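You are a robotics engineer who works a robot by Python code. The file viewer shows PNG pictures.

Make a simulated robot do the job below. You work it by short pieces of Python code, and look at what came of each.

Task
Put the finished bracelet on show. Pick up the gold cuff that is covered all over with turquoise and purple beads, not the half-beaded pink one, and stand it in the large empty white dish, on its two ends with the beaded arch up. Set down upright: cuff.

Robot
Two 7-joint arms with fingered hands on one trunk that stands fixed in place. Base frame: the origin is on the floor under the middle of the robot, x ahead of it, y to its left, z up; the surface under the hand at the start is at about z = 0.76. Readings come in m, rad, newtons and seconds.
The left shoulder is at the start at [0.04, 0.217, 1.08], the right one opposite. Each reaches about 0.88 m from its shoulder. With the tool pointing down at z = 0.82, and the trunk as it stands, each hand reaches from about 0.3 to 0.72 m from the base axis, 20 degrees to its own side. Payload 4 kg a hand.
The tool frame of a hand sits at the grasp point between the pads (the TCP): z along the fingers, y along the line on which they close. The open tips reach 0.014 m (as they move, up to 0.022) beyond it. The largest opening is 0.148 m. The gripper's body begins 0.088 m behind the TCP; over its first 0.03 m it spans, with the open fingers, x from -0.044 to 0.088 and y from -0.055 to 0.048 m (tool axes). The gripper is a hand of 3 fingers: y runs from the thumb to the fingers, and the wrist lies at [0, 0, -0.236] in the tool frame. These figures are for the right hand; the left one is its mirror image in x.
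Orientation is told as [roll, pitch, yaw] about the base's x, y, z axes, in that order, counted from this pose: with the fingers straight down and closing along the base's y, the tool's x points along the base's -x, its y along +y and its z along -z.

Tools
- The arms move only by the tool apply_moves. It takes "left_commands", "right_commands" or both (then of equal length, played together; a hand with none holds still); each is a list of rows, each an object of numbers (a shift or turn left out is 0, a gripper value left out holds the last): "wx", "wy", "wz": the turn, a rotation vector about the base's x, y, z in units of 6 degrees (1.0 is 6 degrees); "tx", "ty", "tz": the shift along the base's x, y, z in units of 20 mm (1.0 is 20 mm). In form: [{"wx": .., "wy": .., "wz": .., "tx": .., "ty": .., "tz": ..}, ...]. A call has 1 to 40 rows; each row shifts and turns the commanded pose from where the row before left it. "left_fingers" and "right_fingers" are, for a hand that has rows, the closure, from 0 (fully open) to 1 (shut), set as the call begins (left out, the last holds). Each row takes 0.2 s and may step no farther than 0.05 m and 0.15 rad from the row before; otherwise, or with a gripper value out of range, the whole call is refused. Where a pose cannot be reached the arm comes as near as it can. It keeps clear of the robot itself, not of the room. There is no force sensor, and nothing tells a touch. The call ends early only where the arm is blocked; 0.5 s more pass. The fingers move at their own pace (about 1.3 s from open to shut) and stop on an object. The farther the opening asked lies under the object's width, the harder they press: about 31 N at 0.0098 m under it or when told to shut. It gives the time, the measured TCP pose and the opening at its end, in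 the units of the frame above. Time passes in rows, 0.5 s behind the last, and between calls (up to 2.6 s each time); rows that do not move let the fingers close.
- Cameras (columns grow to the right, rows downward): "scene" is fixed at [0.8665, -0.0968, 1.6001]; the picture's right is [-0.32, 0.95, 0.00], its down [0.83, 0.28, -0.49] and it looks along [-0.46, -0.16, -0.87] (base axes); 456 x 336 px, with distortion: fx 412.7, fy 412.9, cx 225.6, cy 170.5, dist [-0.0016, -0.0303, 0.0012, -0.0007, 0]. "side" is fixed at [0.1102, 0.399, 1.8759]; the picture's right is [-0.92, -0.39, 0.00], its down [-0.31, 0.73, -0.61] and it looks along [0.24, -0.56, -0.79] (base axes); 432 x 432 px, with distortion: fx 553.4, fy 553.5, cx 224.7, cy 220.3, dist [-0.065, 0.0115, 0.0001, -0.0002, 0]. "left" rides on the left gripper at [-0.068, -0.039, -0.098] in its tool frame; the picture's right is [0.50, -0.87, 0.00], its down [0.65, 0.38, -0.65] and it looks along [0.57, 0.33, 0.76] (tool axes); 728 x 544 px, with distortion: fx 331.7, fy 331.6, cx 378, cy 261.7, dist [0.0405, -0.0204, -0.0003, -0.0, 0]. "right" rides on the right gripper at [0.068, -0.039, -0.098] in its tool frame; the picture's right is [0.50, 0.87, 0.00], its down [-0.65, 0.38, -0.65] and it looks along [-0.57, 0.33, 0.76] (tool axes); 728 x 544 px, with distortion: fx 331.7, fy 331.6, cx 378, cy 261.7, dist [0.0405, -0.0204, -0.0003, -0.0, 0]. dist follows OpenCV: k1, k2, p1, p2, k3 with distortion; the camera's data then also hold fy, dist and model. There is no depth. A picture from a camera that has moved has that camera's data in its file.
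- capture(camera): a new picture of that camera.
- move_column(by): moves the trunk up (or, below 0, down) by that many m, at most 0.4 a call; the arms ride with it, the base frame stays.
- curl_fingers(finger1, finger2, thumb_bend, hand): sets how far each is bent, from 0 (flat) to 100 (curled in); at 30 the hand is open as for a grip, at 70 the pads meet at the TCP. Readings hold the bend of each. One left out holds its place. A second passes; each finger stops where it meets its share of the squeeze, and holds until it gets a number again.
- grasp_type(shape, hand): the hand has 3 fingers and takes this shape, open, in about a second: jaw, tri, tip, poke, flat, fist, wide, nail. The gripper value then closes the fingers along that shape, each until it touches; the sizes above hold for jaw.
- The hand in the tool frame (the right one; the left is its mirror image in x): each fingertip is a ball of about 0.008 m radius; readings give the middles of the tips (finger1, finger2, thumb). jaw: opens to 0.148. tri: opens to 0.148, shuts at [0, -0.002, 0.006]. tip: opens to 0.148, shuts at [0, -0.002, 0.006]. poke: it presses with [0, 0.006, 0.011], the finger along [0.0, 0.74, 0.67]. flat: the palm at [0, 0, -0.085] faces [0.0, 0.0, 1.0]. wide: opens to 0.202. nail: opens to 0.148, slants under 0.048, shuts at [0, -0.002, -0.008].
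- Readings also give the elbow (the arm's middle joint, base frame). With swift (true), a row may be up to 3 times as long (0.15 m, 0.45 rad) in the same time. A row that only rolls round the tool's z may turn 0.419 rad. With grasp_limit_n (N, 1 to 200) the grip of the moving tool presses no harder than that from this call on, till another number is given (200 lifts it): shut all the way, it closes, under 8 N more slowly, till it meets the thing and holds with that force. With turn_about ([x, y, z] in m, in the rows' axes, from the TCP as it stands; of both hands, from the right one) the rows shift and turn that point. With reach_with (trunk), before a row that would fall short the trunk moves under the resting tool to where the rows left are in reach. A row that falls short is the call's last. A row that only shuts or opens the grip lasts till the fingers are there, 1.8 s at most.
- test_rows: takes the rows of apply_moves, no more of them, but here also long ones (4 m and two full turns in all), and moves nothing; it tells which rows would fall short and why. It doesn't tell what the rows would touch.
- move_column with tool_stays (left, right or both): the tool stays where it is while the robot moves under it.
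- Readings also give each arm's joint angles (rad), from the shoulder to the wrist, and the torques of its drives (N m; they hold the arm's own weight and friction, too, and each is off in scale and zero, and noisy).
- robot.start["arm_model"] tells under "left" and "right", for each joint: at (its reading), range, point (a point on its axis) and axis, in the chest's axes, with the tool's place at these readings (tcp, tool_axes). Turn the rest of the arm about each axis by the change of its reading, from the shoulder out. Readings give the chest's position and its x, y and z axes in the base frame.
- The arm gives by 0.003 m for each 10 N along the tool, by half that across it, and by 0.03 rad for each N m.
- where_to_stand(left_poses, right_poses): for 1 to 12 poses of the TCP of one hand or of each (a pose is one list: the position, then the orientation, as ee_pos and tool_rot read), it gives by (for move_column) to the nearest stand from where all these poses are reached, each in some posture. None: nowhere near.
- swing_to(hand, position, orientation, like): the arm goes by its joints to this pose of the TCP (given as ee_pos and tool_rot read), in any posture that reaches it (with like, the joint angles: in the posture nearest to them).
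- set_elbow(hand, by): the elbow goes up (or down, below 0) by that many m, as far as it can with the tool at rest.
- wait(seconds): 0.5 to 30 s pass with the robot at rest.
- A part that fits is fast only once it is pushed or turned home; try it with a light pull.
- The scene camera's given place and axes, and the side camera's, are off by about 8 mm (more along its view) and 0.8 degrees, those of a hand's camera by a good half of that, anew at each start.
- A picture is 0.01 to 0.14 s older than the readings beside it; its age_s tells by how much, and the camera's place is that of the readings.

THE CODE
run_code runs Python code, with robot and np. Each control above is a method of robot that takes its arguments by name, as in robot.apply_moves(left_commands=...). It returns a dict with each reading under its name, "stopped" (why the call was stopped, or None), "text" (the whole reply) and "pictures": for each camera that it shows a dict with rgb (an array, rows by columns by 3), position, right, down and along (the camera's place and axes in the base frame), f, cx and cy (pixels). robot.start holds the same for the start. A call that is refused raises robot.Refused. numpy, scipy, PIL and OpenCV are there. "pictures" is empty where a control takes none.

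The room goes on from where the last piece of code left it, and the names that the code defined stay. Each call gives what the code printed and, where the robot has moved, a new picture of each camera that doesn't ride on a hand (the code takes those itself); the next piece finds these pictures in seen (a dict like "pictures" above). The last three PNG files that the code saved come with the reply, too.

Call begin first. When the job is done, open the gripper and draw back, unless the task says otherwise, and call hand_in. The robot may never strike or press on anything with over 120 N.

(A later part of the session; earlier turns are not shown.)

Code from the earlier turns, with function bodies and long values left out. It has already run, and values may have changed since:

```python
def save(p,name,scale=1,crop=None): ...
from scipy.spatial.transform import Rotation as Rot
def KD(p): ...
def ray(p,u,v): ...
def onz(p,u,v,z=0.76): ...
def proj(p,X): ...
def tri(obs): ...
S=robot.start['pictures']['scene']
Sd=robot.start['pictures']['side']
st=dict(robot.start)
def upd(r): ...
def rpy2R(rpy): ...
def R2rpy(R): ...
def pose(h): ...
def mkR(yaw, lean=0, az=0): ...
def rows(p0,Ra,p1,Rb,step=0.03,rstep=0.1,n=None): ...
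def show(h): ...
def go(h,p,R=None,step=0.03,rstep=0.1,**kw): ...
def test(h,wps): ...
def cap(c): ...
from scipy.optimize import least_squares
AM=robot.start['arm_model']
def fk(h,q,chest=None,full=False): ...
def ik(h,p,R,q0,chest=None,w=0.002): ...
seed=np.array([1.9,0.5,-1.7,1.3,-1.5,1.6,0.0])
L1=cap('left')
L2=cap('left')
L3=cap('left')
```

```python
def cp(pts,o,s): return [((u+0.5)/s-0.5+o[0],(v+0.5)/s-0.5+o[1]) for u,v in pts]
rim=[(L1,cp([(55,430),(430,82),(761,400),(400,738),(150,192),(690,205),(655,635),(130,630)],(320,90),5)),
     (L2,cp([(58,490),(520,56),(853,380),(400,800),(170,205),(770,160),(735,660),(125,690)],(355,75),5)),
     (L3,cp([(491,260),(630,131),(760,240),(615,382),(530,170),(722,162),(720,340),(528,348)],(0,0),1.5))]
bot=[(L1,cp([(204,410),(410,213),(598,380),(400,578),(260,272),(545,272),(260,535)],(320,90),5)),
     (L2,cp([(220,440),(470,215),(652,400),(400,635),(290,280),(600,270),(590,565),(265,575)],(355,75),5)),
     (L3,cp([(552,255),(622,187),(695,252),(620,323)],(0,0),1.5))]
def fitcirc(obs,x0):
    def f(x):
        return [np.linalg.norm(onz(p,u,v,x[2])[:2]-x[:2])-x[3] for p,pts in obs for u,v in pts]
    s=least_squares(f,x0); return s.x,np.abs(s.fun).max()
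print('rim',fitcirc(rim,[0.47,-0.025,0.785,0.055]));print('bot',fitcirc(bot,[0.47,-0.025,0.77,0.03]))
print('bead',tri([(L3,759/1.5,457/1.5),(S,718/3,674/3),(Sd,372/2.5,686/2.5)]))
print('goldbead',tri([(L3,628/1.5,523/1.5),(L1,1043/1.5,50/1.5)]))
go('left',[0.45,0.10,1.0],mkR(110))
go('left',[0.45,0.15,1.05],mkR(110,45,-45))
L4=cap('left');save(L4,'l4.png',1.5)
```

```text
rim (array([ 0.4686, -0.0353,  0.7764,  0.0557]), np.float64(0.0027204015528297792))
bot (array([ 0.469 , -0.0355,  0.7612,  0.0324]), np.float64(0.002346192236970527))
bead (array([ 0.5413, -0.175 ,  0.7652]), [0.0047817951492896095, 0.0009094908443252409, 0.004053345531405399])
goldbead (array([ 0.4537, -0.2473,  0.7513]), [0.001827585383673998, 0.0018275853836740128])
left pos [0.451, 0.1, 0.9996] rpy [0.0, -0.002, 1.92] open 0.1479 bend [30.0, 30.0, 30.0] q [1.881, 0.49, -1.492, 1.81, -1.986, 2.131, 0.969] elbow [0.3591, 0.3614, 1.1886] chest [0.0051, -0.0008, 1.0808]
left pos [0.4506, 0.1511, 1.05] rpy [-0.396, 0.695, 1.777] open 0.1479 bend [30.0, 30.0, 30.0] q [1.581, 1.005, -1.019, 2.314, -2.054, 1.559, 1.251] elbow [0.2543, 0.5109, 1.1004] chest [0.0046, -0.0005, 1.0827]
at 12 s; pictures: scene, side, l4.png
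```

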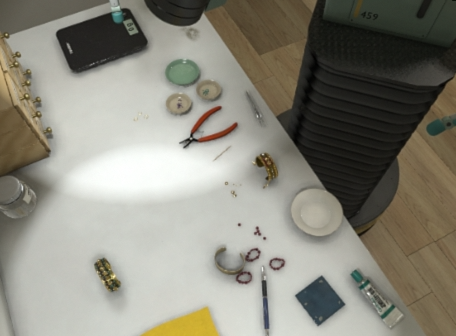

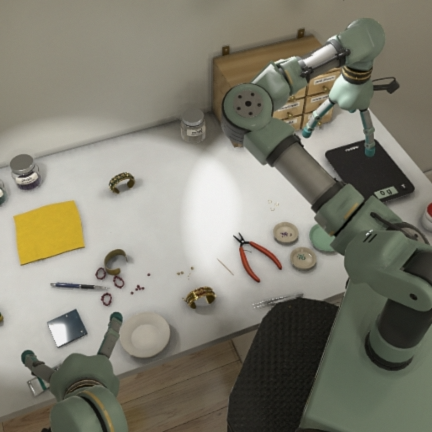

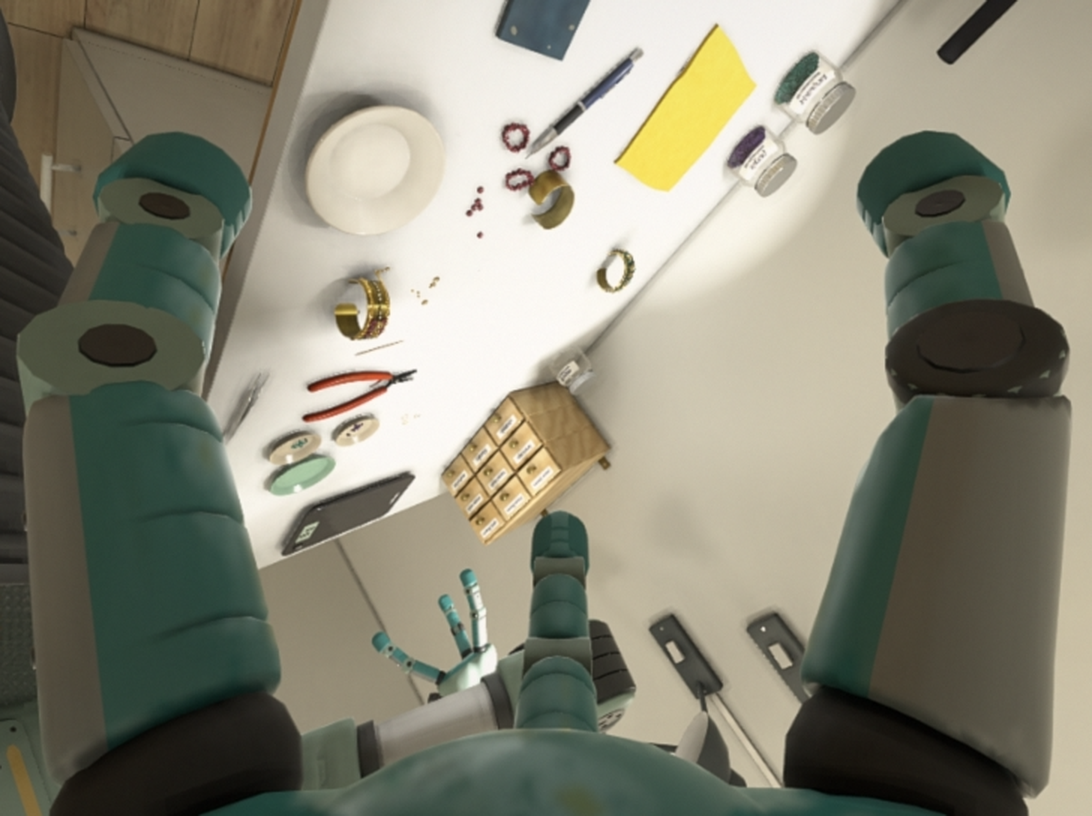

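```python
go('left',[0.47,0.15,1.08],mkR(110,80,-45))
L5=cap('left');save(L5,'l5.png',1.5)
print(L5['position'],L5['along'])
```

```text
left pos [0.47, 0.1488, 1.0799] rpy [-1.182, 1.099, 1.133] open 0.1479 bend [30.0, 30.0, 30.0] q [1.037, 1.187, -0.742, 2.466, -2.365, 0.787, 1.606] elbow [0.1853, 0.5469, 1.0207] chest [0.0043, -0.0002, 1.0827]
[0.4414 0.2697 1.0532] [ 0.1896 -0.9531  0.236 ]
at 14 s; pictures: scene, side, l5.png
```

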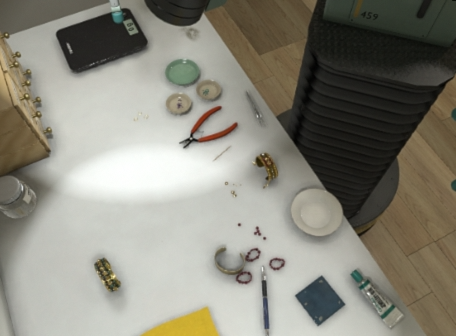

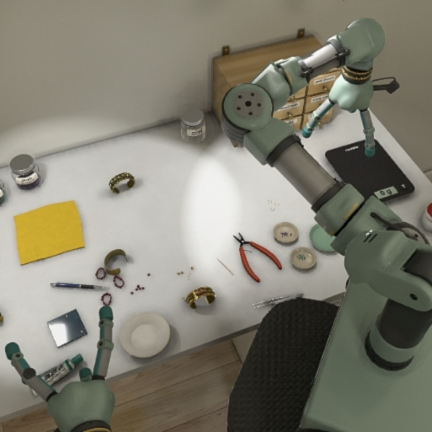

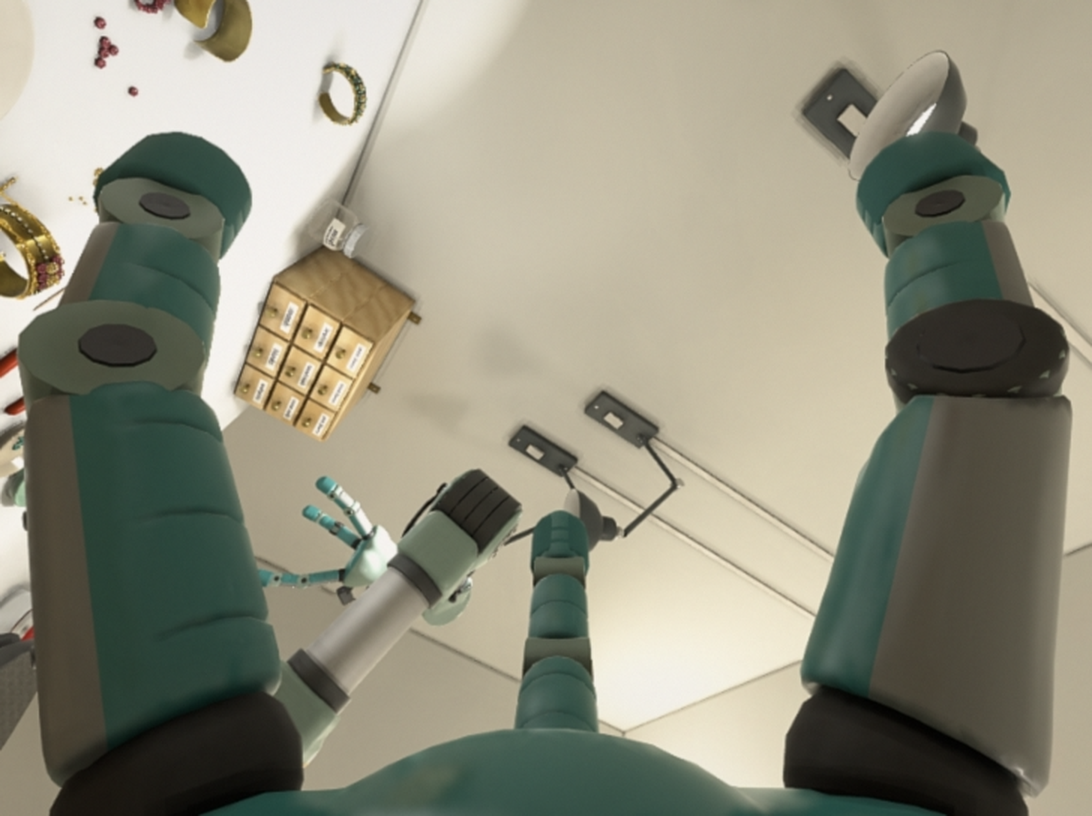

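```python
print(ray(L5,900/1.5,110/1.5),ray(L5,590/1.5,520/1.5))
go('left',[0.58,0.20,1.0],mkR(110,80,-45))
L6=cap('left');save(L6,'l6.png',1.5)
print(L6['position'],L6['along'])
```

```text
(array([0.4414, 0.2697, 1.0532]), array([ 0.75  , -0.5579,  0.3555])) (array([0.4414, 0.2697, 1.0532]), array([-0.0026, -0.9177,  0.3973]))
left pos [0.5799, 0.1998, 1.0001] rpy [-1.168, 1.105, 1.152] open 0.1479 bend [30.0, 30.0, 30.0] q [1.021, 1.14, -0.972, 2.012, -1.859, 0.403, 1.056] elbow [0.1991, 0.5378, 1.0025] chest [0.0038, 0.0009, 1.0769]
[0.551  0.3173 0.9745] [ 0.1963 -0.9515  0.237 ]
at 16 s; pictures: scene, side, l6.png
```

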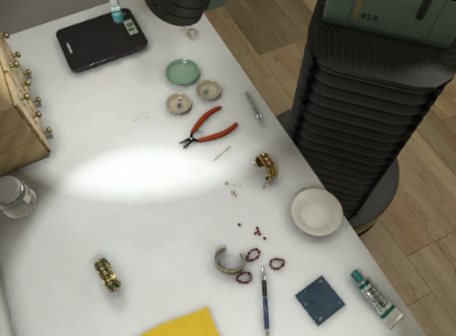

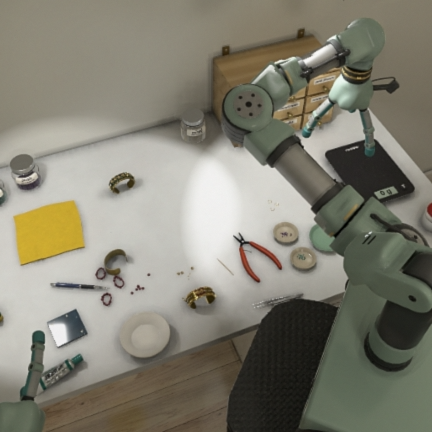

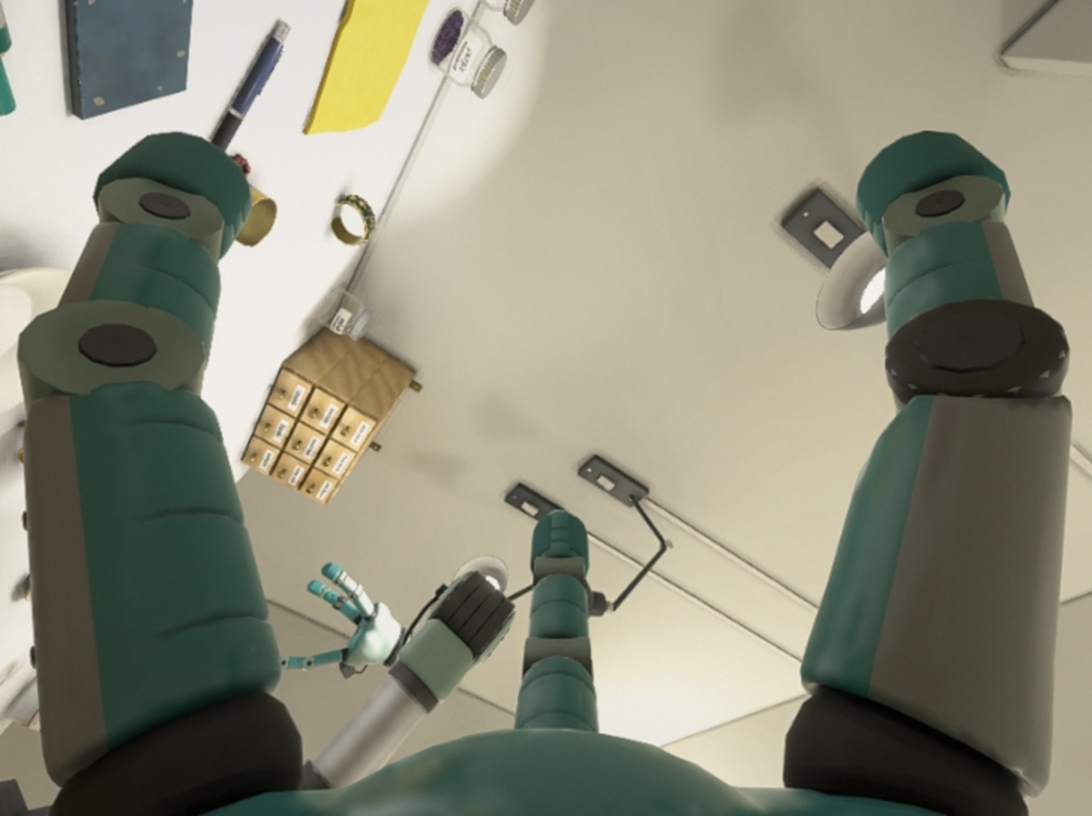

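```python
f=1.5
print('lampB joint',tri([(L5,622/f,534/f),(L6,612/f,608/f)]))
print('lampB cap',tri([(L5,608/f,528/f),(L6,597/f,603/f)]))
print('lampB elbow',tri([(L5,680/f,484/f),(L6,668/f,545/f)]))
print('lampA bulb',tri([(L5,922/f,122/f),(L6,873/f,290/f)]))
print('plateA',tri([(L5,829/f,97/f),(L6,806/f,212/f)]))
print('lampC ray',ray(L6,490/f,582/f))
for t in (0.9,1.0,1.1,1.2,1.3):
    o,d=ray(L6,490/f,582/f);X=o+d*t;print(X,proj(L5,X)*f)
print('box top corners',tri([(L5,372/f,343/f),(L6,377/f,417/f)]),tri([(L5,321/f,440/f),(L6,327/f,503/f)]))
```

```text
lampB joint (array([ 0.4464, -0.5133,  1.455 ]), [0.00014093214637287823, 0.00014093214637284974])
lampB cap (array([ 0.4424, -0.5078,  1.4232]), [0.0015173823452330568, 0.0015173823452329961])
lampB elbow (array([ 0.6002, -0.685 ,  1.6057]), [0.001826786858496, 0.0018267868584959585])
lampA bulb (array([ 0.8909, -0.0613,  1.2855]), [0.0033646000930140367, 0.0033646000930139526])
plateA (array([ 1.1099, -0.2823,  1.2954]), [0.0007422533424687733, 0.0007422533424688849])
lampC ray (array([0.551 , 0.3173, 0.9745]), array([-0.1845, -0.9373,  0.2958]))
[ 0.3849 -0.5262  1.2407] [[494.0457 503.2736]]
[ 0.3665 -0.62    1.2703] [[494.0654 511.2376]]
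[ 0.348  -0.7137  1.2998] [[494.0806 517.6943]]
[ 0.3296 -0.8074  1.3294] [[494.0925 523.0346]]
[ 0.3111 -0.9012  1.359 ] [[494.1021 527.5252]]
box top corners (array([ 0.5132, -0.7088,  0.9329]), [0.0018236101278529349, 0.0018236101278528898]) (array([ 0.3044, -0.8511,  0.9433]), [0.002838538889890747, 0.0028385388898907096])
at 16 s; pictures: none, as the robot has not moved
```

```python
Rm=mkR(20,45,-10)
test('right',[([0.22,-0.565,0.95],mkR(0)),([0.48,-0.43,0.95],mkR(10,22,-10)),([0.73,-0.31,0.96],Rm)])
go('right',[0.22,-0.565,0.95],mkR(0))
go('right',[0.48,-0.43,0.95],mkR(10,22,-10))
```

```text
every row is in reach
right fingertips at the last pose, as now bent (base frame): [[0.677, -0.301, 0.897], [0.774, -0.246, 0.985], [0.75, -0.386, 0.985]]
right pos [0.2187, -0.5646, 0.9497] rpy [0.002, 0.002, 0.0] open 0.1478 bend [30.0, 30.0, 30.0] q [1.7, 0.281, 1.281, 1.998, 0.588, 2.176, -1.51] elbow [0.3766, -0.3462, 1.1335] chest [0.0039, 0.0009, 1.0769]
right pos [0.4801, -0.4316, 0.951] rpy [-0.137, -0.366, 0.199] open 0.1478 bend [30.0, 30.0, 30.0] q [1.471, -0.232, 1.166, 1.981, 0.941, 2.505, -1.176] elbow [0.4003, -0.1607, 1.0634] chest [0.0043, 0.0004, 1.0867]
at 21 s; pictures: scene, side
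```

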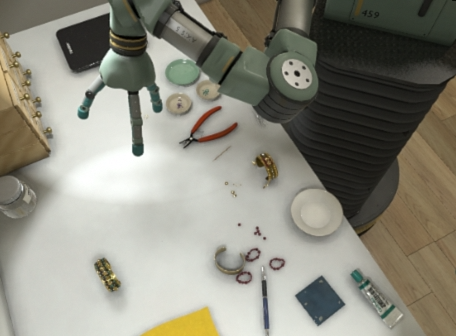

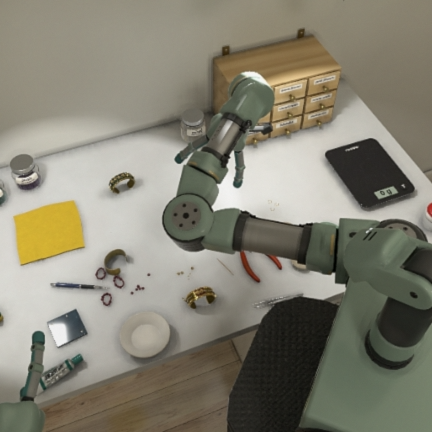

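```python
go('right',[0.73,-0.31,0.96],Rm)
Rr1=cap('right');save(Rr1,'r1.png',1.5)
def ik_q3(h,p,R,q0,q3,chest=None):
    lo,hi=np.array(AM[h]['range']).T
    def f(q):
        P,Rt=fk(h,q,chest)
        return np.r_[(P-p),0.2*Rot.from_matrix(Rt@R.T).as_rotvec(),0.1*(q[2]-q3),1e-4*(q-q0)]
    s=least_squares(f,np.clip(q0,lo+0.03,hi-0.03),bounds=(lo+0.02,hi-0.02))
    return s.x,np.linalg.norm(s.fun[:3]),np.linalg.norm(s.fun[3:6])/0.2
q=np.array(st['right_joint angles']);p,R=pose('right')
for q3 in np.arange(q[2],-2.0,-0.3):
    q,e1,e2=ik_q3('right',p,R,q,q3); print(q.round(2),round(e1,4),round(e2,3),fk('right',q,full=True)[2][3].round(3))
```

```text
right pos [0.731, -0.3097, 0.9593] rpy [-0.466, -0.657, 0.511] open 0.1478 bend [30.0, 30.0, 30.0] q [1.148, -0.199, 0.532, 1.431, 2.046, 1.951, 0.042] elbow [0.3819, -0.1599, 0.9542] chest [0.0053, 0.0011, 1.0795]
[ 1.15 -0.19  0.53  1.41  2.07  1.93  0.06] 0.0 0.0 [ 0.381 -0.161  0.955]
[ 1.07 -0.01  0.23  1.41  2.26  2.05  0.24] 0.0 0.0 [ 0.375 -0.219  0.932]
[ 1.06  0.2  -0.07  1.41  2.53  2.07  0.49] 0.0 0.0 [ 0.367 -0.284  0.931]
[ 1.1   0.39 -0.37  1.41  2.83  1.99  0.78] 0.0 0.0 [ 0.358 -0.342  0.951]
[ 1.14  0.43 -0.52  1.41  2.84  2.    0.89] 0.0046 0.069 [ 0.36  -0.352  0.964]
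[ 1.19  0.46 -0.67  1.43  2.84  2.02  1.01] 0.0094 0.141 [ 0.361 -0.359  0.977]
[ 1.23  0.49 -0.83  1.46  2.84  2.02  1.14] 0.0144 0.216 [ 0.361 -0.367  0.989]
[ 1.28  0.53 -1.01  1.51  2.84  2.    1.3 ] 0.0198 0.296 [ 0.359 -0.377  1.002]
[ 1.34  0.59 -1.25  1.6   2.84  1.94  1.56] 0.0261 0.39 [ 0.353 -0.395  1.018]
at 24 s; pictures: scene, side, r1.png
```

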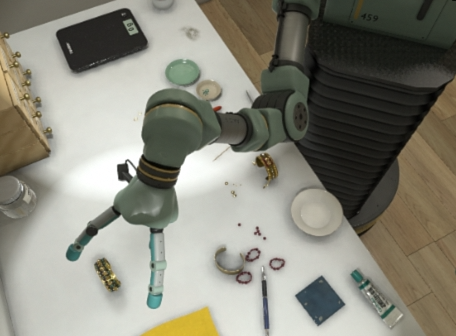

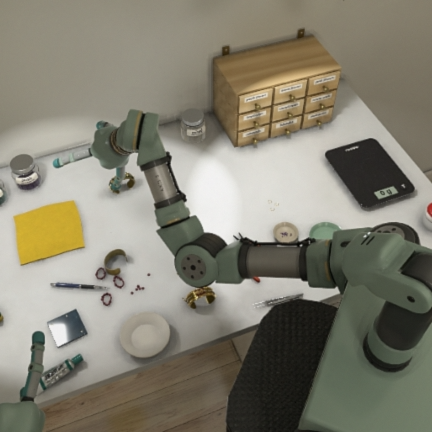

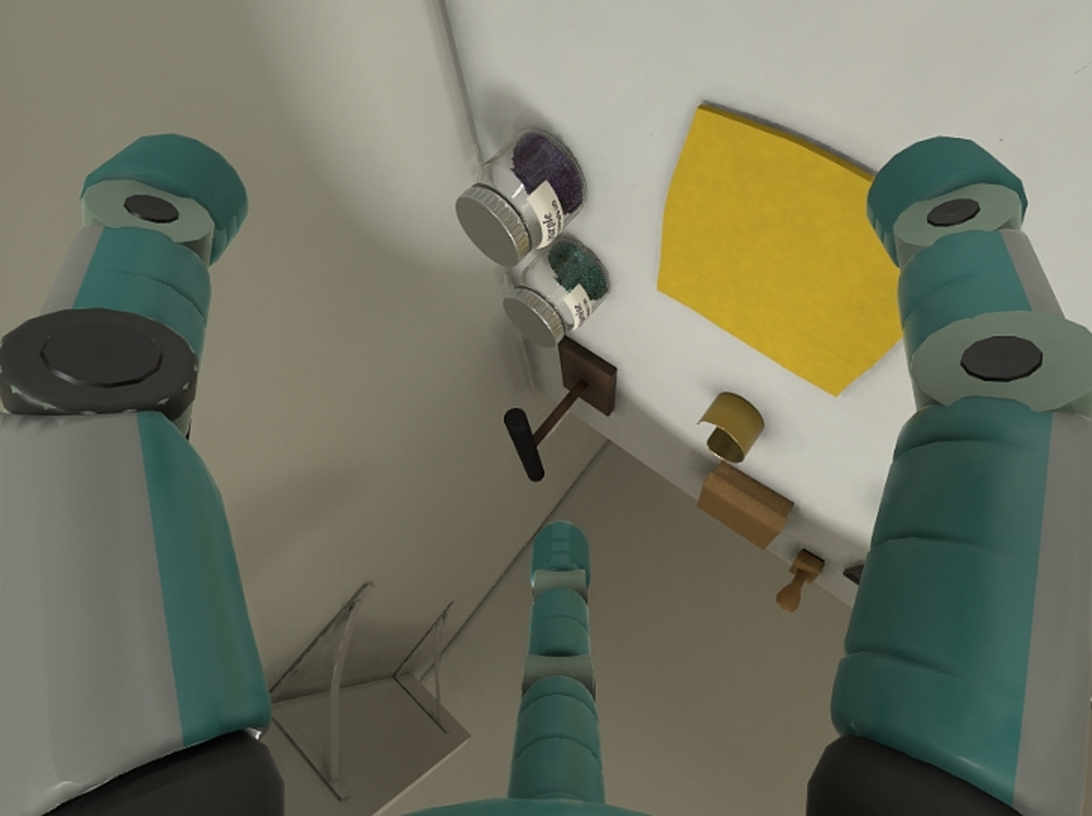

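```python
seed=np.array([1.7,0.55,-1.7,1.0,-0.5,-1.4,0.0])
for P,cases in (([0.734,-0.387,0.80],[(52,25,-14),(52,30,-14),(52,30,-38),(-128,25,-14),(-128,30,-38),(-38,30,-14),(142,30,-14)]),([0.47,-0.035,0.81],[(52,25,-14),(90,25,24),(52,30,-38),(110,30,20),(-90,25,24),(52,0,0)]),([0.68,-0.36,0.93],[(52,25,-14),(20,35,-14)])):
    for yaw,lean,az in cases:
        R=mkR(yaw,lean,az)
        for q7 in (-2,0,2):
            s=seed.copy();s[6]=q7
            q,e1,e2=ik('right',np.array(P),R,s)
            if e1<0.001 and e2<0.01:
                print(P,yaw,lean,az,q.round(2),'elbow',fk('right',q,full=True)[2][3].round(2));break
```

```text
[0.734, -0.387, 0.8] 52 25 -14 [ 1.22  0.49 -0.79  0.78  1.24 -1.58 -1.9 ] elbow [ 0.36 -0.37  0.99]
[0.734, -0.387, 0.8] 52 30 -14 [ 1.21  0.59 -0.98  0.94  1.28 -1.45 -1.8 ] elbow [ 0.34 -0.4   0.99]
[0.734, -0.387, 0.8] 52 30 -38 [ 1.21  0.45 -0.87  0.83  1.06 -1.65 -1.75] elbow [ 0.37 -0.35  0.98]
[0.734, -0.387, 0.8] -128 25 -14 [ 1.74  0.45 -2.55  0.78 -1.15  0.83 -2.52] elbow [ 0.38 -0.36  1.11]
[0.734, -0.387, 0.8] -128 30 -38 [ 1.74  0.38 -2.55  0.83 -1.54  0.91 -2.23] elbow [ 0.39 -0.33  1.12]
[0.734, -0.387, 0.8] -38 30 -14 [ 1.23  0.6  -1.04  0.94  1.3  -1.43 -0.22] elbow [ 0.34 -0.4   0.99]
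[0.734, -0.387, 0.8] 142 30 -14 [ 1.78  0.49 -2.55  0.94 -1.33  0.67 -0.7 ] elbow [ 0.37 -0.37  1.13]
[0.47, -0.035, 0.81] 52 25 -14 [ 1.83  0.18 -2.08  2.04  1.64 -1.52 -0.08] elbow [ 0.4  -0.25  1.16]
[0.47, -0.035, 0.81] 90 25 24 [ 1.72  0.42 -1.96  2.14  1.42 -1.33 -0.88] elbow [ 0.38 -0.34  1.12]
[0.47, -0.035, 0.81] 52 30 -38 [ 1.85  0.02 -2.11  1.91  1.86 -1.69 -0.06] elbow [ 0.4  -0.2   1.17]
[0.47, -0.035, 0.81] 110 30 20 [ 1.72  0.41 -1.99  2.2   1.29 -1.4  -1.09] elbow [ 0.39 -0.33  1.12]
[0.47, -0.035, 0.81] -90 25 24 [ 2.07  0.18 -2.42  2.14 -2.36  0.79 -1.12] elbow [ 0.37 -0.26  1.23]
[0.47, -0.035, 0.81] 52 0 0 [ 1.75  0.28 -1.94  1.73  2.12 -1.46 -0.66] elbow [ 0.4  -0.29  1.13]
[0.68, -0.36, 0.93] 52 25 -14 [ 1.59  0.74 -1.39  1.25  1.76 -1.73 -1.46] elbow [ 0.33 -0.44  1.09]
[0.68, -0.36, 0.93] 20 35 -14 [ 1.09 -0.04  0.45  1.46  0.46 -2.3  -1.63] elbow [ 0.38 -0.21  0.94]
at 24 s; pictures: none, as the robot has not moved
```

```python
lampA=np.array([0.89,-0.06,1.29]);lampB=np.array([0.44,-0.5,1.38])
def simpath(qs,n=6,h='right'):
    for a,b in zip(qs[:-1],qs[1:]):
        for t in np.linspace(0,1,n+1)[1:]:
            q=np.array(a)*(1-t)+np.array(b)*t
            P,R,pts=fk(h,q,full=True)
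            body=[P+R@np.array(x) for x in ([0.079,0.049,0.014],[-0.079,0.049,0.014],[0,-0.09,0.014],[0.1,-0.06,-0.11],[0,0,-0.236],[0,0,-0.1])]
            body=np.array(body)
            print(q.round(2),'tcp',P.round(2),'elb',pts[3].round(2),'zmin %.2f wall %.2f lampA %.2f lampB %.2f'%(body[:,2].min(),(0.995-(body[:,0]-body[:,1])*0.7071).min(),np.linalg.norm(body-lampA,axis=1).min(),np.linalg.norm(body-lampB,axis=1).min()))
        print()
qa=st['right_joint angles']
qb=[1.25,0.1,0.0,0.8,1.7,0.9,-0.3]
qc=[1.35,0.35,-0.7,0.8,1.4,-0.8,-1.0]
qd=[1.59,0.74,-1.39,1.25,1.76,-1.73,-1.46]
simpath([qa,qb,qc,qd],4)
```

```text
[ 1.17 -0.12  0.4   1.27  1.96  1.69 -0.04] tcp [ 0.75 -0.37  0.99] elb [ 0.39 -0.18  0.97] zmin 0.93 wall 0.14 lampA 0.39 lampB 0.36
[ 1.2  -0.05  0.27  1.12  1.87  1.43 -0.13] tcp [ 0.77 -0.41  1.04] elb [ 0.39 -0.2   0.98] zmin 0.98 wall 0.11 lampA 0.37 lampB 0.32
[ 1.22  0.03  0.13  0.96  1.79  1.16 -0.21] tcp [ 0.79 -0.44  1.09] elb [ 0.39 -0.23  0.99] zmin 1.00 wall 0.10 lampA 0.36 lampB 0.32
[ 1.25  0.1   0.    0.8   1.7   0.9  -0.3 ] tcp [ 0.82 -0.44  1.13] elb [ 0.39 -0.25  0.99] zmin 1.04 wall 0.08 lampA 0.33 lampB 0.36

[ 1.27  0.16 -0.18  0.8   1.62  0.48 -0.48] tcp [ 0.84 -0.36  1.22] elb [ 0.39 -0.27  1.  ] zmin 1.11 wall 0.08 lampA 0.22 lampB 0.39
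[ 1.3   0.22 -0.35  0.8   1.55  0.05 -0.65] tcp [ 0.86 -0.26  1.22] elb [ 0.39 -0.29  1.01] zmin 1.11 wall 0.12 lampA 0.17 lampB 0.41
[ 1.33  0.29 -0.52  0.8   1.48 -0.38 -0.82] tcp [ 0.87 -0.19  1.15] elb [ 0.39 -0.3   1.02] zmin 1.05 wall 0.19 lampA 0.12 lampB 0.41
[ 1.35  0.35 -0.7   0.8   1.4  -0.8  -1.  ] tcp [ 0.86 -0.19  1.04] elb [ 0.39 -0.32  1.03] zmin 0.96 wall 0.19 lampA 0.21 lampB 0.41

[ 1.41  0.45 -0.87  0.91  1.49 -1.03 -1.12] tcp [ 0.82 -0.2   1.02] elb [ 0.38 -0.35  1.05] zmin 0.97 wall 0.19 lampA 0.22 lampB 0.37
[ 1.47  0.54 -1.04  1.02  1.58 -1.27 -1.23] tcp [ 0.78 -0.24  0.99] elb [ 0.37 -0.38  1.06] zmin 0.92 wall 0.18 lampA 0.28 lampB 0.35
[ 1.53  0.64 -1.22  1.14  1.67 -1.5  -1.34] tcp [ 0.74 -0.29  0.96] elb [ 0.35 -0.41  1.08] zmin 0.89 wall 0.18 lampA 0.37 lampB 0.34
[ 1.59  0.74 -1.39  1.25  1.76 -1.73 -1.46] tcp [ 0.68 -0.36  0.93] elb [ 0.33 -0.44  1.09] zmin 0.88 wall 0.17 lampA 0.44 lampB 0.32
at 24 s; pictures: none, as the robot has not moved
```

```python
go('left',[0.50,0.27,1.0],mkR(110,60,-45))
from scipy.optimize import minimize
lo,hi=np.array(AM['right']['range']).T
BODY=np.array([[0.079,0.049,0.014],[-0.079,0.049,0.014],[0,-0.09,0.014],[0.1,-0.06,-0.11],[0,0,-0.236],[0,0,-0.1]])
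def viol(q):
    P,R,pts=fk('right',q,full=True); b=P+BODY@R.T
    v=[0.92-b[:,2].min(),0.17-(0.995-(b[:,0]-b[:,1])*0.7071).min(),0.30-np.linalg.norm(b-lampA,axis=1).min(),0.30-np.linalg.norm(b-lampB,axis=1).min(),0.945-pts[3][2],b[:,1].max()-0.03,b[:,2].max()-1.25]
    return np.maximum(v,0)
qa=np.array(st['right_joint angles']);qd=np.array([1.6,0.85,-1.45,1.45,1.76,-1.73,-1.3])
print(fk('right',qd)[0],viol(qd),viol(qa))
def cost(x):
    qs=[qa,x[:7],x[7:14],qd];c=0
    for a,b in zip(qs[:-1],qs[1:]):
        for t in (0.2,0.4,0.6,0.8,1.0): c+=100*(viol(a+(b-a)*t)**2).sum()
        c+=0.002*((b-a)**2).sum()
    return c
x0=np.r_[[1.2,0.4,-0.5,1.4,2.7,1.7,0.3],[1.4,0.85,-1.4,1.5,2.3,0.0,-0.5]]
s=minimize(cost,x0,method='L-BFGS-B',bounds=list(zip(np.r_[lo,lo]+0.15,np.r_[hi,hi]-0.15)),options=dict(maxiter=40))
print(s.fun);qb,qc=s.x[:7],s.x[7:]
simpath([qa,qb,qc,qd],5)
```

```text
left pos [0.4984, 0.2687, 0.9992] rpy [-0.637, 0.908, 1.602] open 0.1479 bend [30.0, 30.0, 30.0] q [1.176, 1.398, -0.981, 2.145, -1.669, 0.84, 0.836] elbow [0.1276, 0.5699, 1.0626] chest [0.005, 0.0013, 1.0795]
[ 0.643  -0.3681  0.9192] [0.0459 0.     0.     0.     0.     0.     0.    ] [0.0322 0.     0.     0.     0.     0.     0.    ]
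0.31989596321395447
[ 1.14 -0.05  0.21  1.49  2.09  1.96  0.12] tcp [ 0.73 -0.33  1.05] elb [ 0.38 -0.2   0.96] zmin 0.96 wall 0.18 lampA 0.33 lampB 0.33
[ 1.14  0.1  -0.11  1.54  2.14  1.97  0.2 ] tcp [ 0.72 -0.33  1.1 ] elb [ 0.38 -0.25  0.96] zmin 1.02 wall 0.20 lampA 0.30 lampB 0.30
[ 1.14  0.25 -0.44  1.6   2.18  1.98  0.28] tcp [ 0.72 -0.3   1.1 ] elb [ 0.38 -0.29  0.96] zmin 1.03 wall 0.23 lampA 0.30 lampB 0.30
[ 1.14  0.4  -0.76  1.66  2.23  1.99  0.36] tcp [ 0.72 -0.29  1.07] elb [ 0.36 -0.34  0.96] zmin 1.01 wall 0.26 lampA 0.32 lampB 0.33
[ 1.14  0.55 -1.09  1.71  2.27  2.    0.43] tcp [ 0.7  -0.29  0.99] elb [ 0.34 -0.38  0.96] zmin 0.92 wall 0.26 lampA 0.35 lampB 0.38

[ 1.2   0.68 -1.17  1.84  2.36  1.95  0.31] tcp [ 0.69 -0.31  1.01] elb [ 0.33 -0.42  0.98] zmin 0.93 wall 0.25 lampA 0.34 lampB 0.34
[ 1.26  0.81 -1.26  1.97  2.45  1.89  0.18] tcp [ 0.66 -0.32  1.03] elb [ 0.3  -0.46  1.01] zmin 0.94 wall 0.25 lampA 0.35 lampB 0.32
[ 1.31  0.94 -1.34  2.1   2.54  1.84  0.05] tcp [ 0.63 -0.34  1.03] elb [ 0.27 -0.49  1.03] zmin 0.94 wall 0.26 lampA 0.37 lampB 0.30
[ 1.37  1.07 -1.43  2.23  2.62  1.79 -0.08] tcp [ 0.6  -0.35  1.02] elb [ 0.24 -0.52  1.05] zmin 0.93 wall 0.27 lampA 0.40 lampB 0.30
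[ 1.43  1.2  -1.51  2.36  2.71  1.73 -0.2 ] tcp [ 0.56 -0.37  1.01] elb [ 0.2  -0.54  1.06] zmin 0.92 wall 0.28 lampA 0.45 lampB 0.30

[ 1.47  1.13 -1.5   2.18  2.52  1.04 -0.42] tcp [ 0.61 -0.27  1.12] elb [ 0.22 -0.53  1.07] zmin 1.06 wall 0.30 lampA 0.36 lampB 0.32
[ 1.5   1.06 -1.49  2.    2.33  0.35 -0.64] tcp [ 0.61 -0.17  1.13] elb [ 0.24 -0.52  1.07] zmin 1.05 wall 0.36 lampA 0.31 lampB 0.35
[ 1.53  0.99 -1.47  1.82  2.14 -0.34 -0.86] tcp [ 0.61 -0.13  1.05] elb [ 0.27 -0.5   1.08] zmin 0.97 wall 0.43 lampA 0.29 lampB 0.34
[ 1.57  0.92 -1.46  1.63  1.95 -1.04 -1.08] tcp [ 0.63 -0.21  0.95] elb [ 0.29 -0.49  1.08] zmin 0.90 wall 0.32 lampA 0.37 lampB 0.33
[ 1.6   0.85 -1.45  1.45  1.76 -1.73 -1.3 ] tcp [ 0.64 -0.37  0.92] elb [ 0.3  -0.47  1.09] zmin 0.87 wall 0.19 lampA 0.47 lampB 0.31
at 25 s; pictures: scene, side
```

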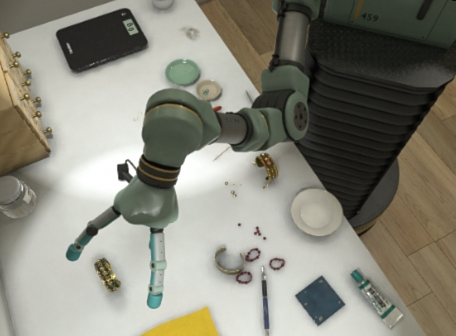

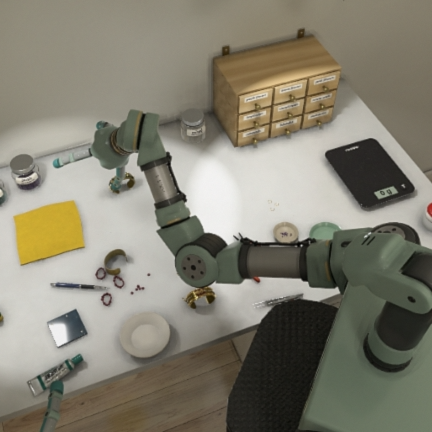

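```python
def swingq(h,q):
    P,R=fk(h,q)
    try:
        r=upd(robot.swing_to(hand=h,position=[float(x) for x in P],orientation=[float(x) for x in R2rpy(R)],like=[float(x) for x in q]))
    except robot.Refused as e:
        print('refused',e);return False
    show(h); d=np.abs(np.array(st[h+'_joint angles'])-q).max(); print('dq',d); return d<0.35 and not r.get('stopped')
for q in [(qa+qb)/2,qb,qc]:
    if not swingq('right',q): break
```

```text
right pos [0.7234, -0.3155, 1.1071] rpy [-1.222, -0.382, 0.894] open 0.1478 bend [30.0, 30.0, 30.0] q [1.183, 0.279, -0.426, 1.587, 2.232, 2.053, 0.325] elbow [0.3799, -0.3066, 0.9708] chest [0.0048, 0.001, 1.0797]
dq 0.15012131665082967
right pos [0.7025, -0.2911, 0.9879] rpy [-1.418, 0.202, 1.036] open 0.1478 bend [30.0, 30.0, 30.0] q [1.082, 0.525, -0.993, 1.733, 2.231, 1.993, 0.361] elbow [0.3372, -0.3788, 0.9385] chest [0.0033, 0.0015, 1.0794]
dq 0.09275736669834067
right pos [0.5572, -0.3673, 1.0116] rpy [-1.051, 1.184, 1.776] open 0.1478 bend [30.0, 30.0, 30.0] q [1.398, 1.206, -1.445, 2.382, 2.719, 1.758, -0.244] elbow [0.1994, -0.549, 1.0533] chest [0.0047, -0.0002, 1.0766]
dq 0.06725597796379668
at 32 s; pictures: scene, side
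```

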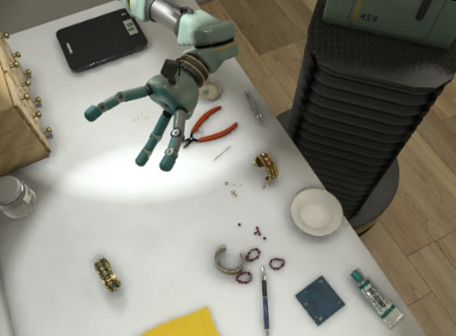

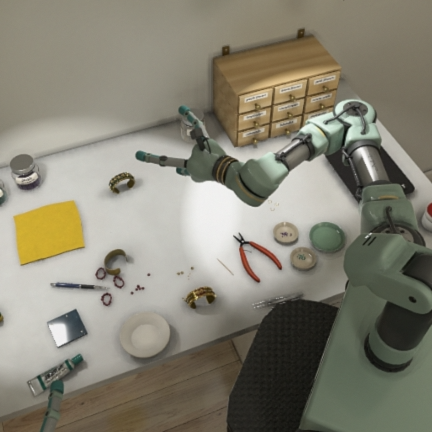

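```python
qc2=np.array(st['right_joint angles'])
q1=np.array([1.5,1.08,-1.49,2.05,2.38,0.6,-0.6]);q2=np.array([1.58,0.98,-1.47,1.8,2.1,-0.65,-0.95]);q3=np.array([1.68,0.88,-1.47,1.5,1.76,-1.65,-1.3])
simpath([qc2,q1,q2,q3],3)
for q in [q1,q2,q3]:
    if not swingq('right',q): break
```

```text
[ 1.43  1.16 -1.46  2.27  2.61  1.37 -0.36] tcp [ 0.6  -0.32  1.09] elb [ 0.21 -0.54  1.06] zmin 1.01 wall 0.30 lampA 0.38 lampB 0.30
[ 1.47  1.12 -1.48  2.16  2.49  0.99 -0.48] tcp [ 0.61 -0.26  1.13] elb [ 0.22 -0.53  1.06] zmin 1.07 wall 0.30 lampA 0.35 lampB 0.32
[ 1.5   1.08 -1.49  2.05  2.38  0.6  -0.6 ] tcp [ 0.62 -0.2   1.15] elb [ 0.24 -0.52  1.07] zmin 1.07 wall 0.33 lampA 0.33 lampB 0.36

[ 1.53  1.05 -1.48  1.97  2.29  0.18 -0.72] tcp [ 0.6  -0.15  1.13] elb [ 0.25 -0.52  1.07] zmin 1.04 wall 0.38 lampA 0.29 lampB 0.35
[ 1.55  1.01 -1.48  1.88  2.19 -0.23 -0.83] tcp [ 0.59 -0.12  1.08] elb [ 0.26 -0.51  1.08] zmin 0.99 wall 0.44 lampA 0.29 lampB 0.34
[ 1.58  0.98 -1.47  1.8   2.1  -0.65 -0.95] tcp [ 0.59 -0.14  1.02] elb [ 0.27 -0.5   1.08] zmin 0.95 wall 0.42 lampA 0.32 lampB 0.32

[ 1.61  0.95 -1.47  1.7   1.99 -0.98 -1.07] tcp [ 0.61 -0.19  0.98] elb [ 0.28 -0.49  1.09] zmin 0.93 wall 0.34 lampA 0.36 lampB 0.31
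[ 1.65  0.91 -1.47  1.6   1.87 -1.32 -1.18] tcp [ 0.64 -0.27  0.95] elb [ 0.29 -0.49  1.1 ] zmin 0.89 wall 0.27 lampA 0.40 lampB 0.30
[ 1.68  0.88 -1.47  1.5   1.76 -1.65 -1.3 ] tcp [ 0.65 -0.36  0.96] elb [ 0.29 -0.48  1.11] zmin 0.91 wall 0.20 lampA 0.46 lampB 0.28

right pos [0.6153, -0.1992, 1.1458] rpy [1.937, 0.581, -0.843] open 0.1478 bend [30.0, 30.0, 30.0] q [1.58, 1.086, -1.567, 2.068, 2.382, 0.63, -0.59] elbow [0.2361, -0.5252, 1.0748] chest [0.0046, 0.0005, 1.0718]
dq 0.08000000000000007
right pos [0.5925, -0.1371, 1.0122] rpy [1.014, -0.672, -0.187] open 0.1478 bend [30.0, 30.0, 30.0] q [1.621, 0.986, -1.51, 1.819, 2.098, -0.632, -0.937] elbow [0.2655, -0.5045, 1.086] chest [0.0033, -0.0002, 1.0697]
dq 0.040999999999999925
right pos [0.6473, -0.3585, 0.9532] rpy [-0.456, -0.273, 0.921] open 0.1478 bend [30.0, 30.0, 30.0] q [1.684, 0.89, -1.461, 1.524, 1.766, -1.67, -1.285] elbow [0.2914, -0.48, 1.1025] chest [0.004, 0.0002, 1.0691]
dq 0.02400000000000002
at 39 s; pictures: scene, side
```

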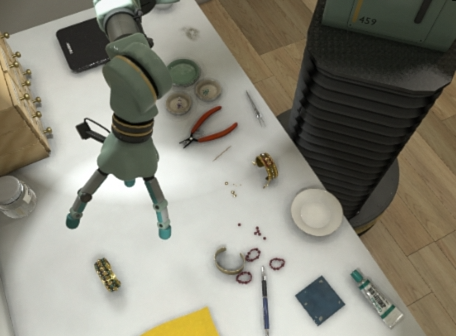

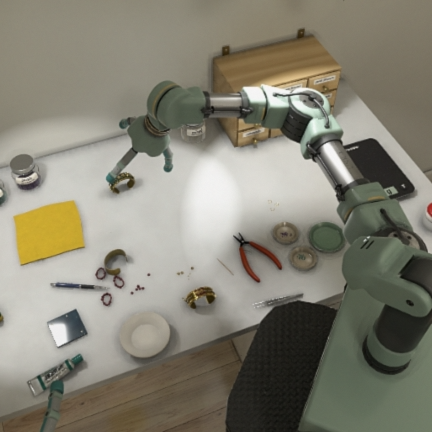

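```python
go('right',[0.70,-0.385,0.89],mkR(52,30,-14))
Ra=cap('right');save(Ra,'ra.png',1.5)
go('right',[0.69,-0.40,0.885],mkR(0,30,-14))
Rb=cap('right');save(Rb,'rb.png',1.5)
```

```text
right pos [0.7005, -0.385, 0.8903] rpy [-0.481, -0.206, 0.958] open 0.1478 bend [30.0, 30.0, 30.0] q [1.541, 0.78, -1.445, 1.241, 1.611, -1.497, -1.55] elbow [0.3184, -0.4536, 1.071] chest [0.0042, 0.0001, 1.0781]
right pos [0.69, -0.4002, 0.8839] rpy [-0.143, -0.507, 0.035] open 0.1478 bend [30.0, 30.0, 30.0] q [1.522, 0.829, -1.435, 1.286, 1.593, -1.492, -0.641] elbow [0.3085, -0.4665, 1.0711] chest [0.0043, 0.0001, 1.0781]
at 43 s; pictures: scene, side, ra.png, rb.png
```

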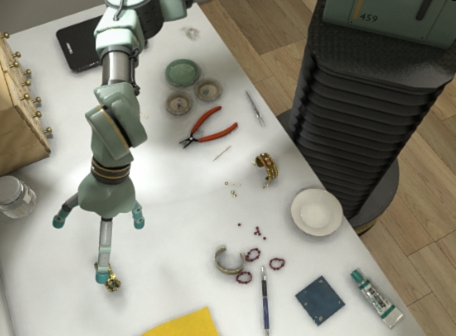

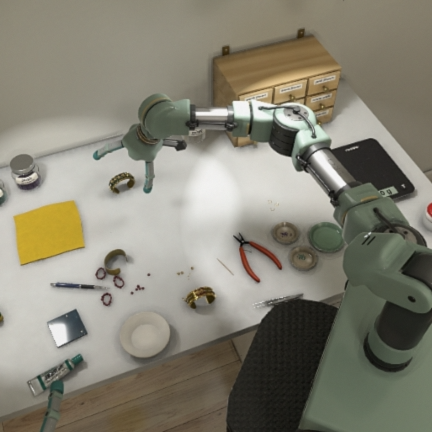

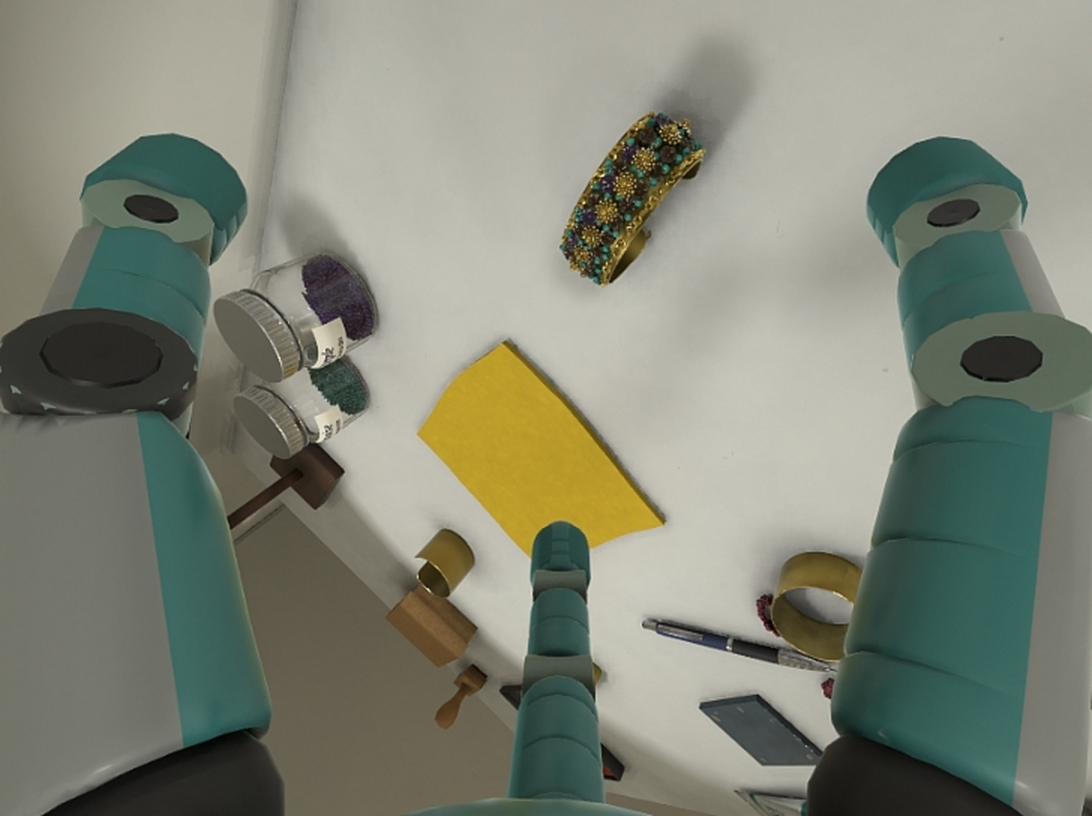

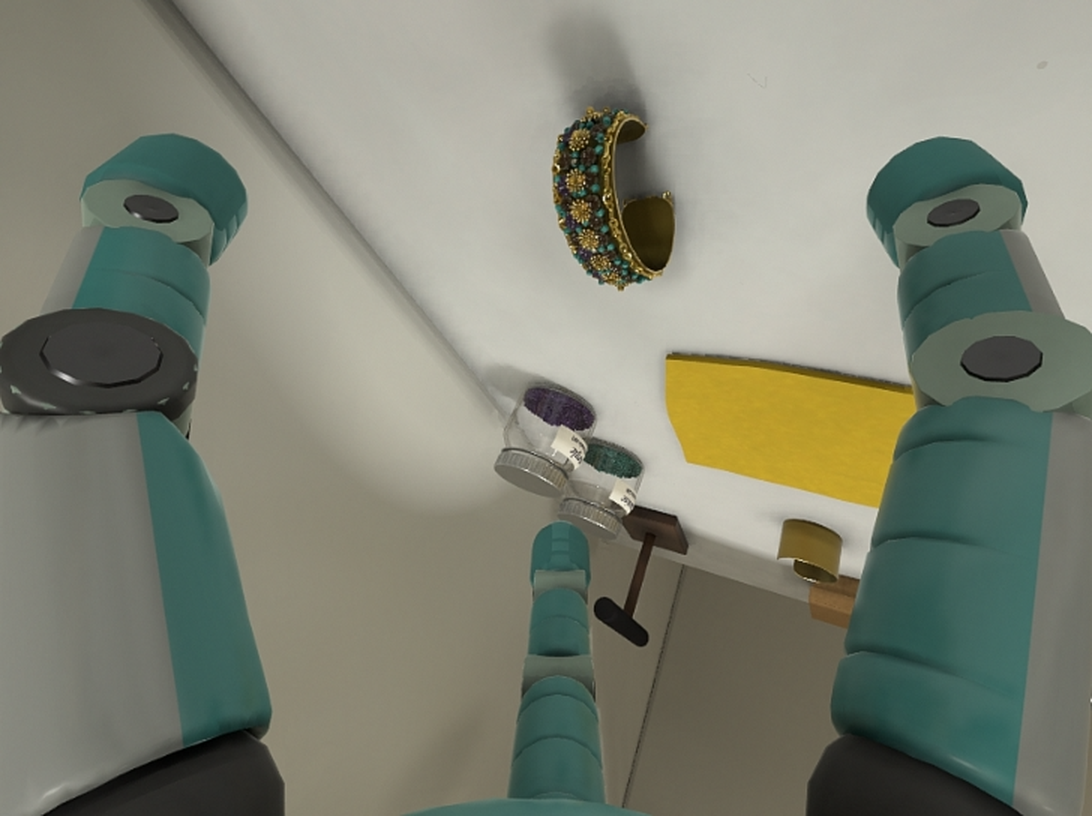

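```python
go('right',[0.685,-0.385,0.875],mkR(-50,30,-14))
Rc=cap('right');save(Rc,'rc.png',1.5)
go('right',[0.69,-0.39,0.89],mkR(30,30,-14))
go('right',[0.715,-0.375,0.885],mkR(105,30,-14))
Rd=cap('right');save(Rd,'rd.png',1.5)
```

```text
right pos [0.6844, -0.3864, 0.8755] rpy [0.327, -0.417, -0.941] open 0.1478 bend [30.0, 30.0, 30.0] q [1.506, 0.831, -1.452, 1.344, 1.571, -1.484, 0.29] elbow [0.3078, -0.4672, 1.0651] chest [0.0058, 0.0004, 1.0791]
right pos [0.6894, -0.3893, 0.8893] rpy [-0.375, -0.37, 0.593] open 0.1478 bend [30.0, 30.0, 30.0] q [1.559, 0.819, -1.466, 1.297, 1.625, -1.503, -1.14] elbow [0.3111, -0.4649, 1.0734] chest [0.004, 0.0013, 1.0726]
right pos [0.7149, -0.3746, 0.8848] rpy [-0.475, 0.242, 1.776] open 0.1478 bend [30.0, 30.0, 30.0] q [1.527, 0.733, -1.415, 1.178, 1.588, -1.496, -2.496] elbow [0.3308, -0.4388, 1.0651] chest [0.0041, 0.0015, 1.0726]
at 52 s; pictures: scene, side, rc.png, rd.png
```

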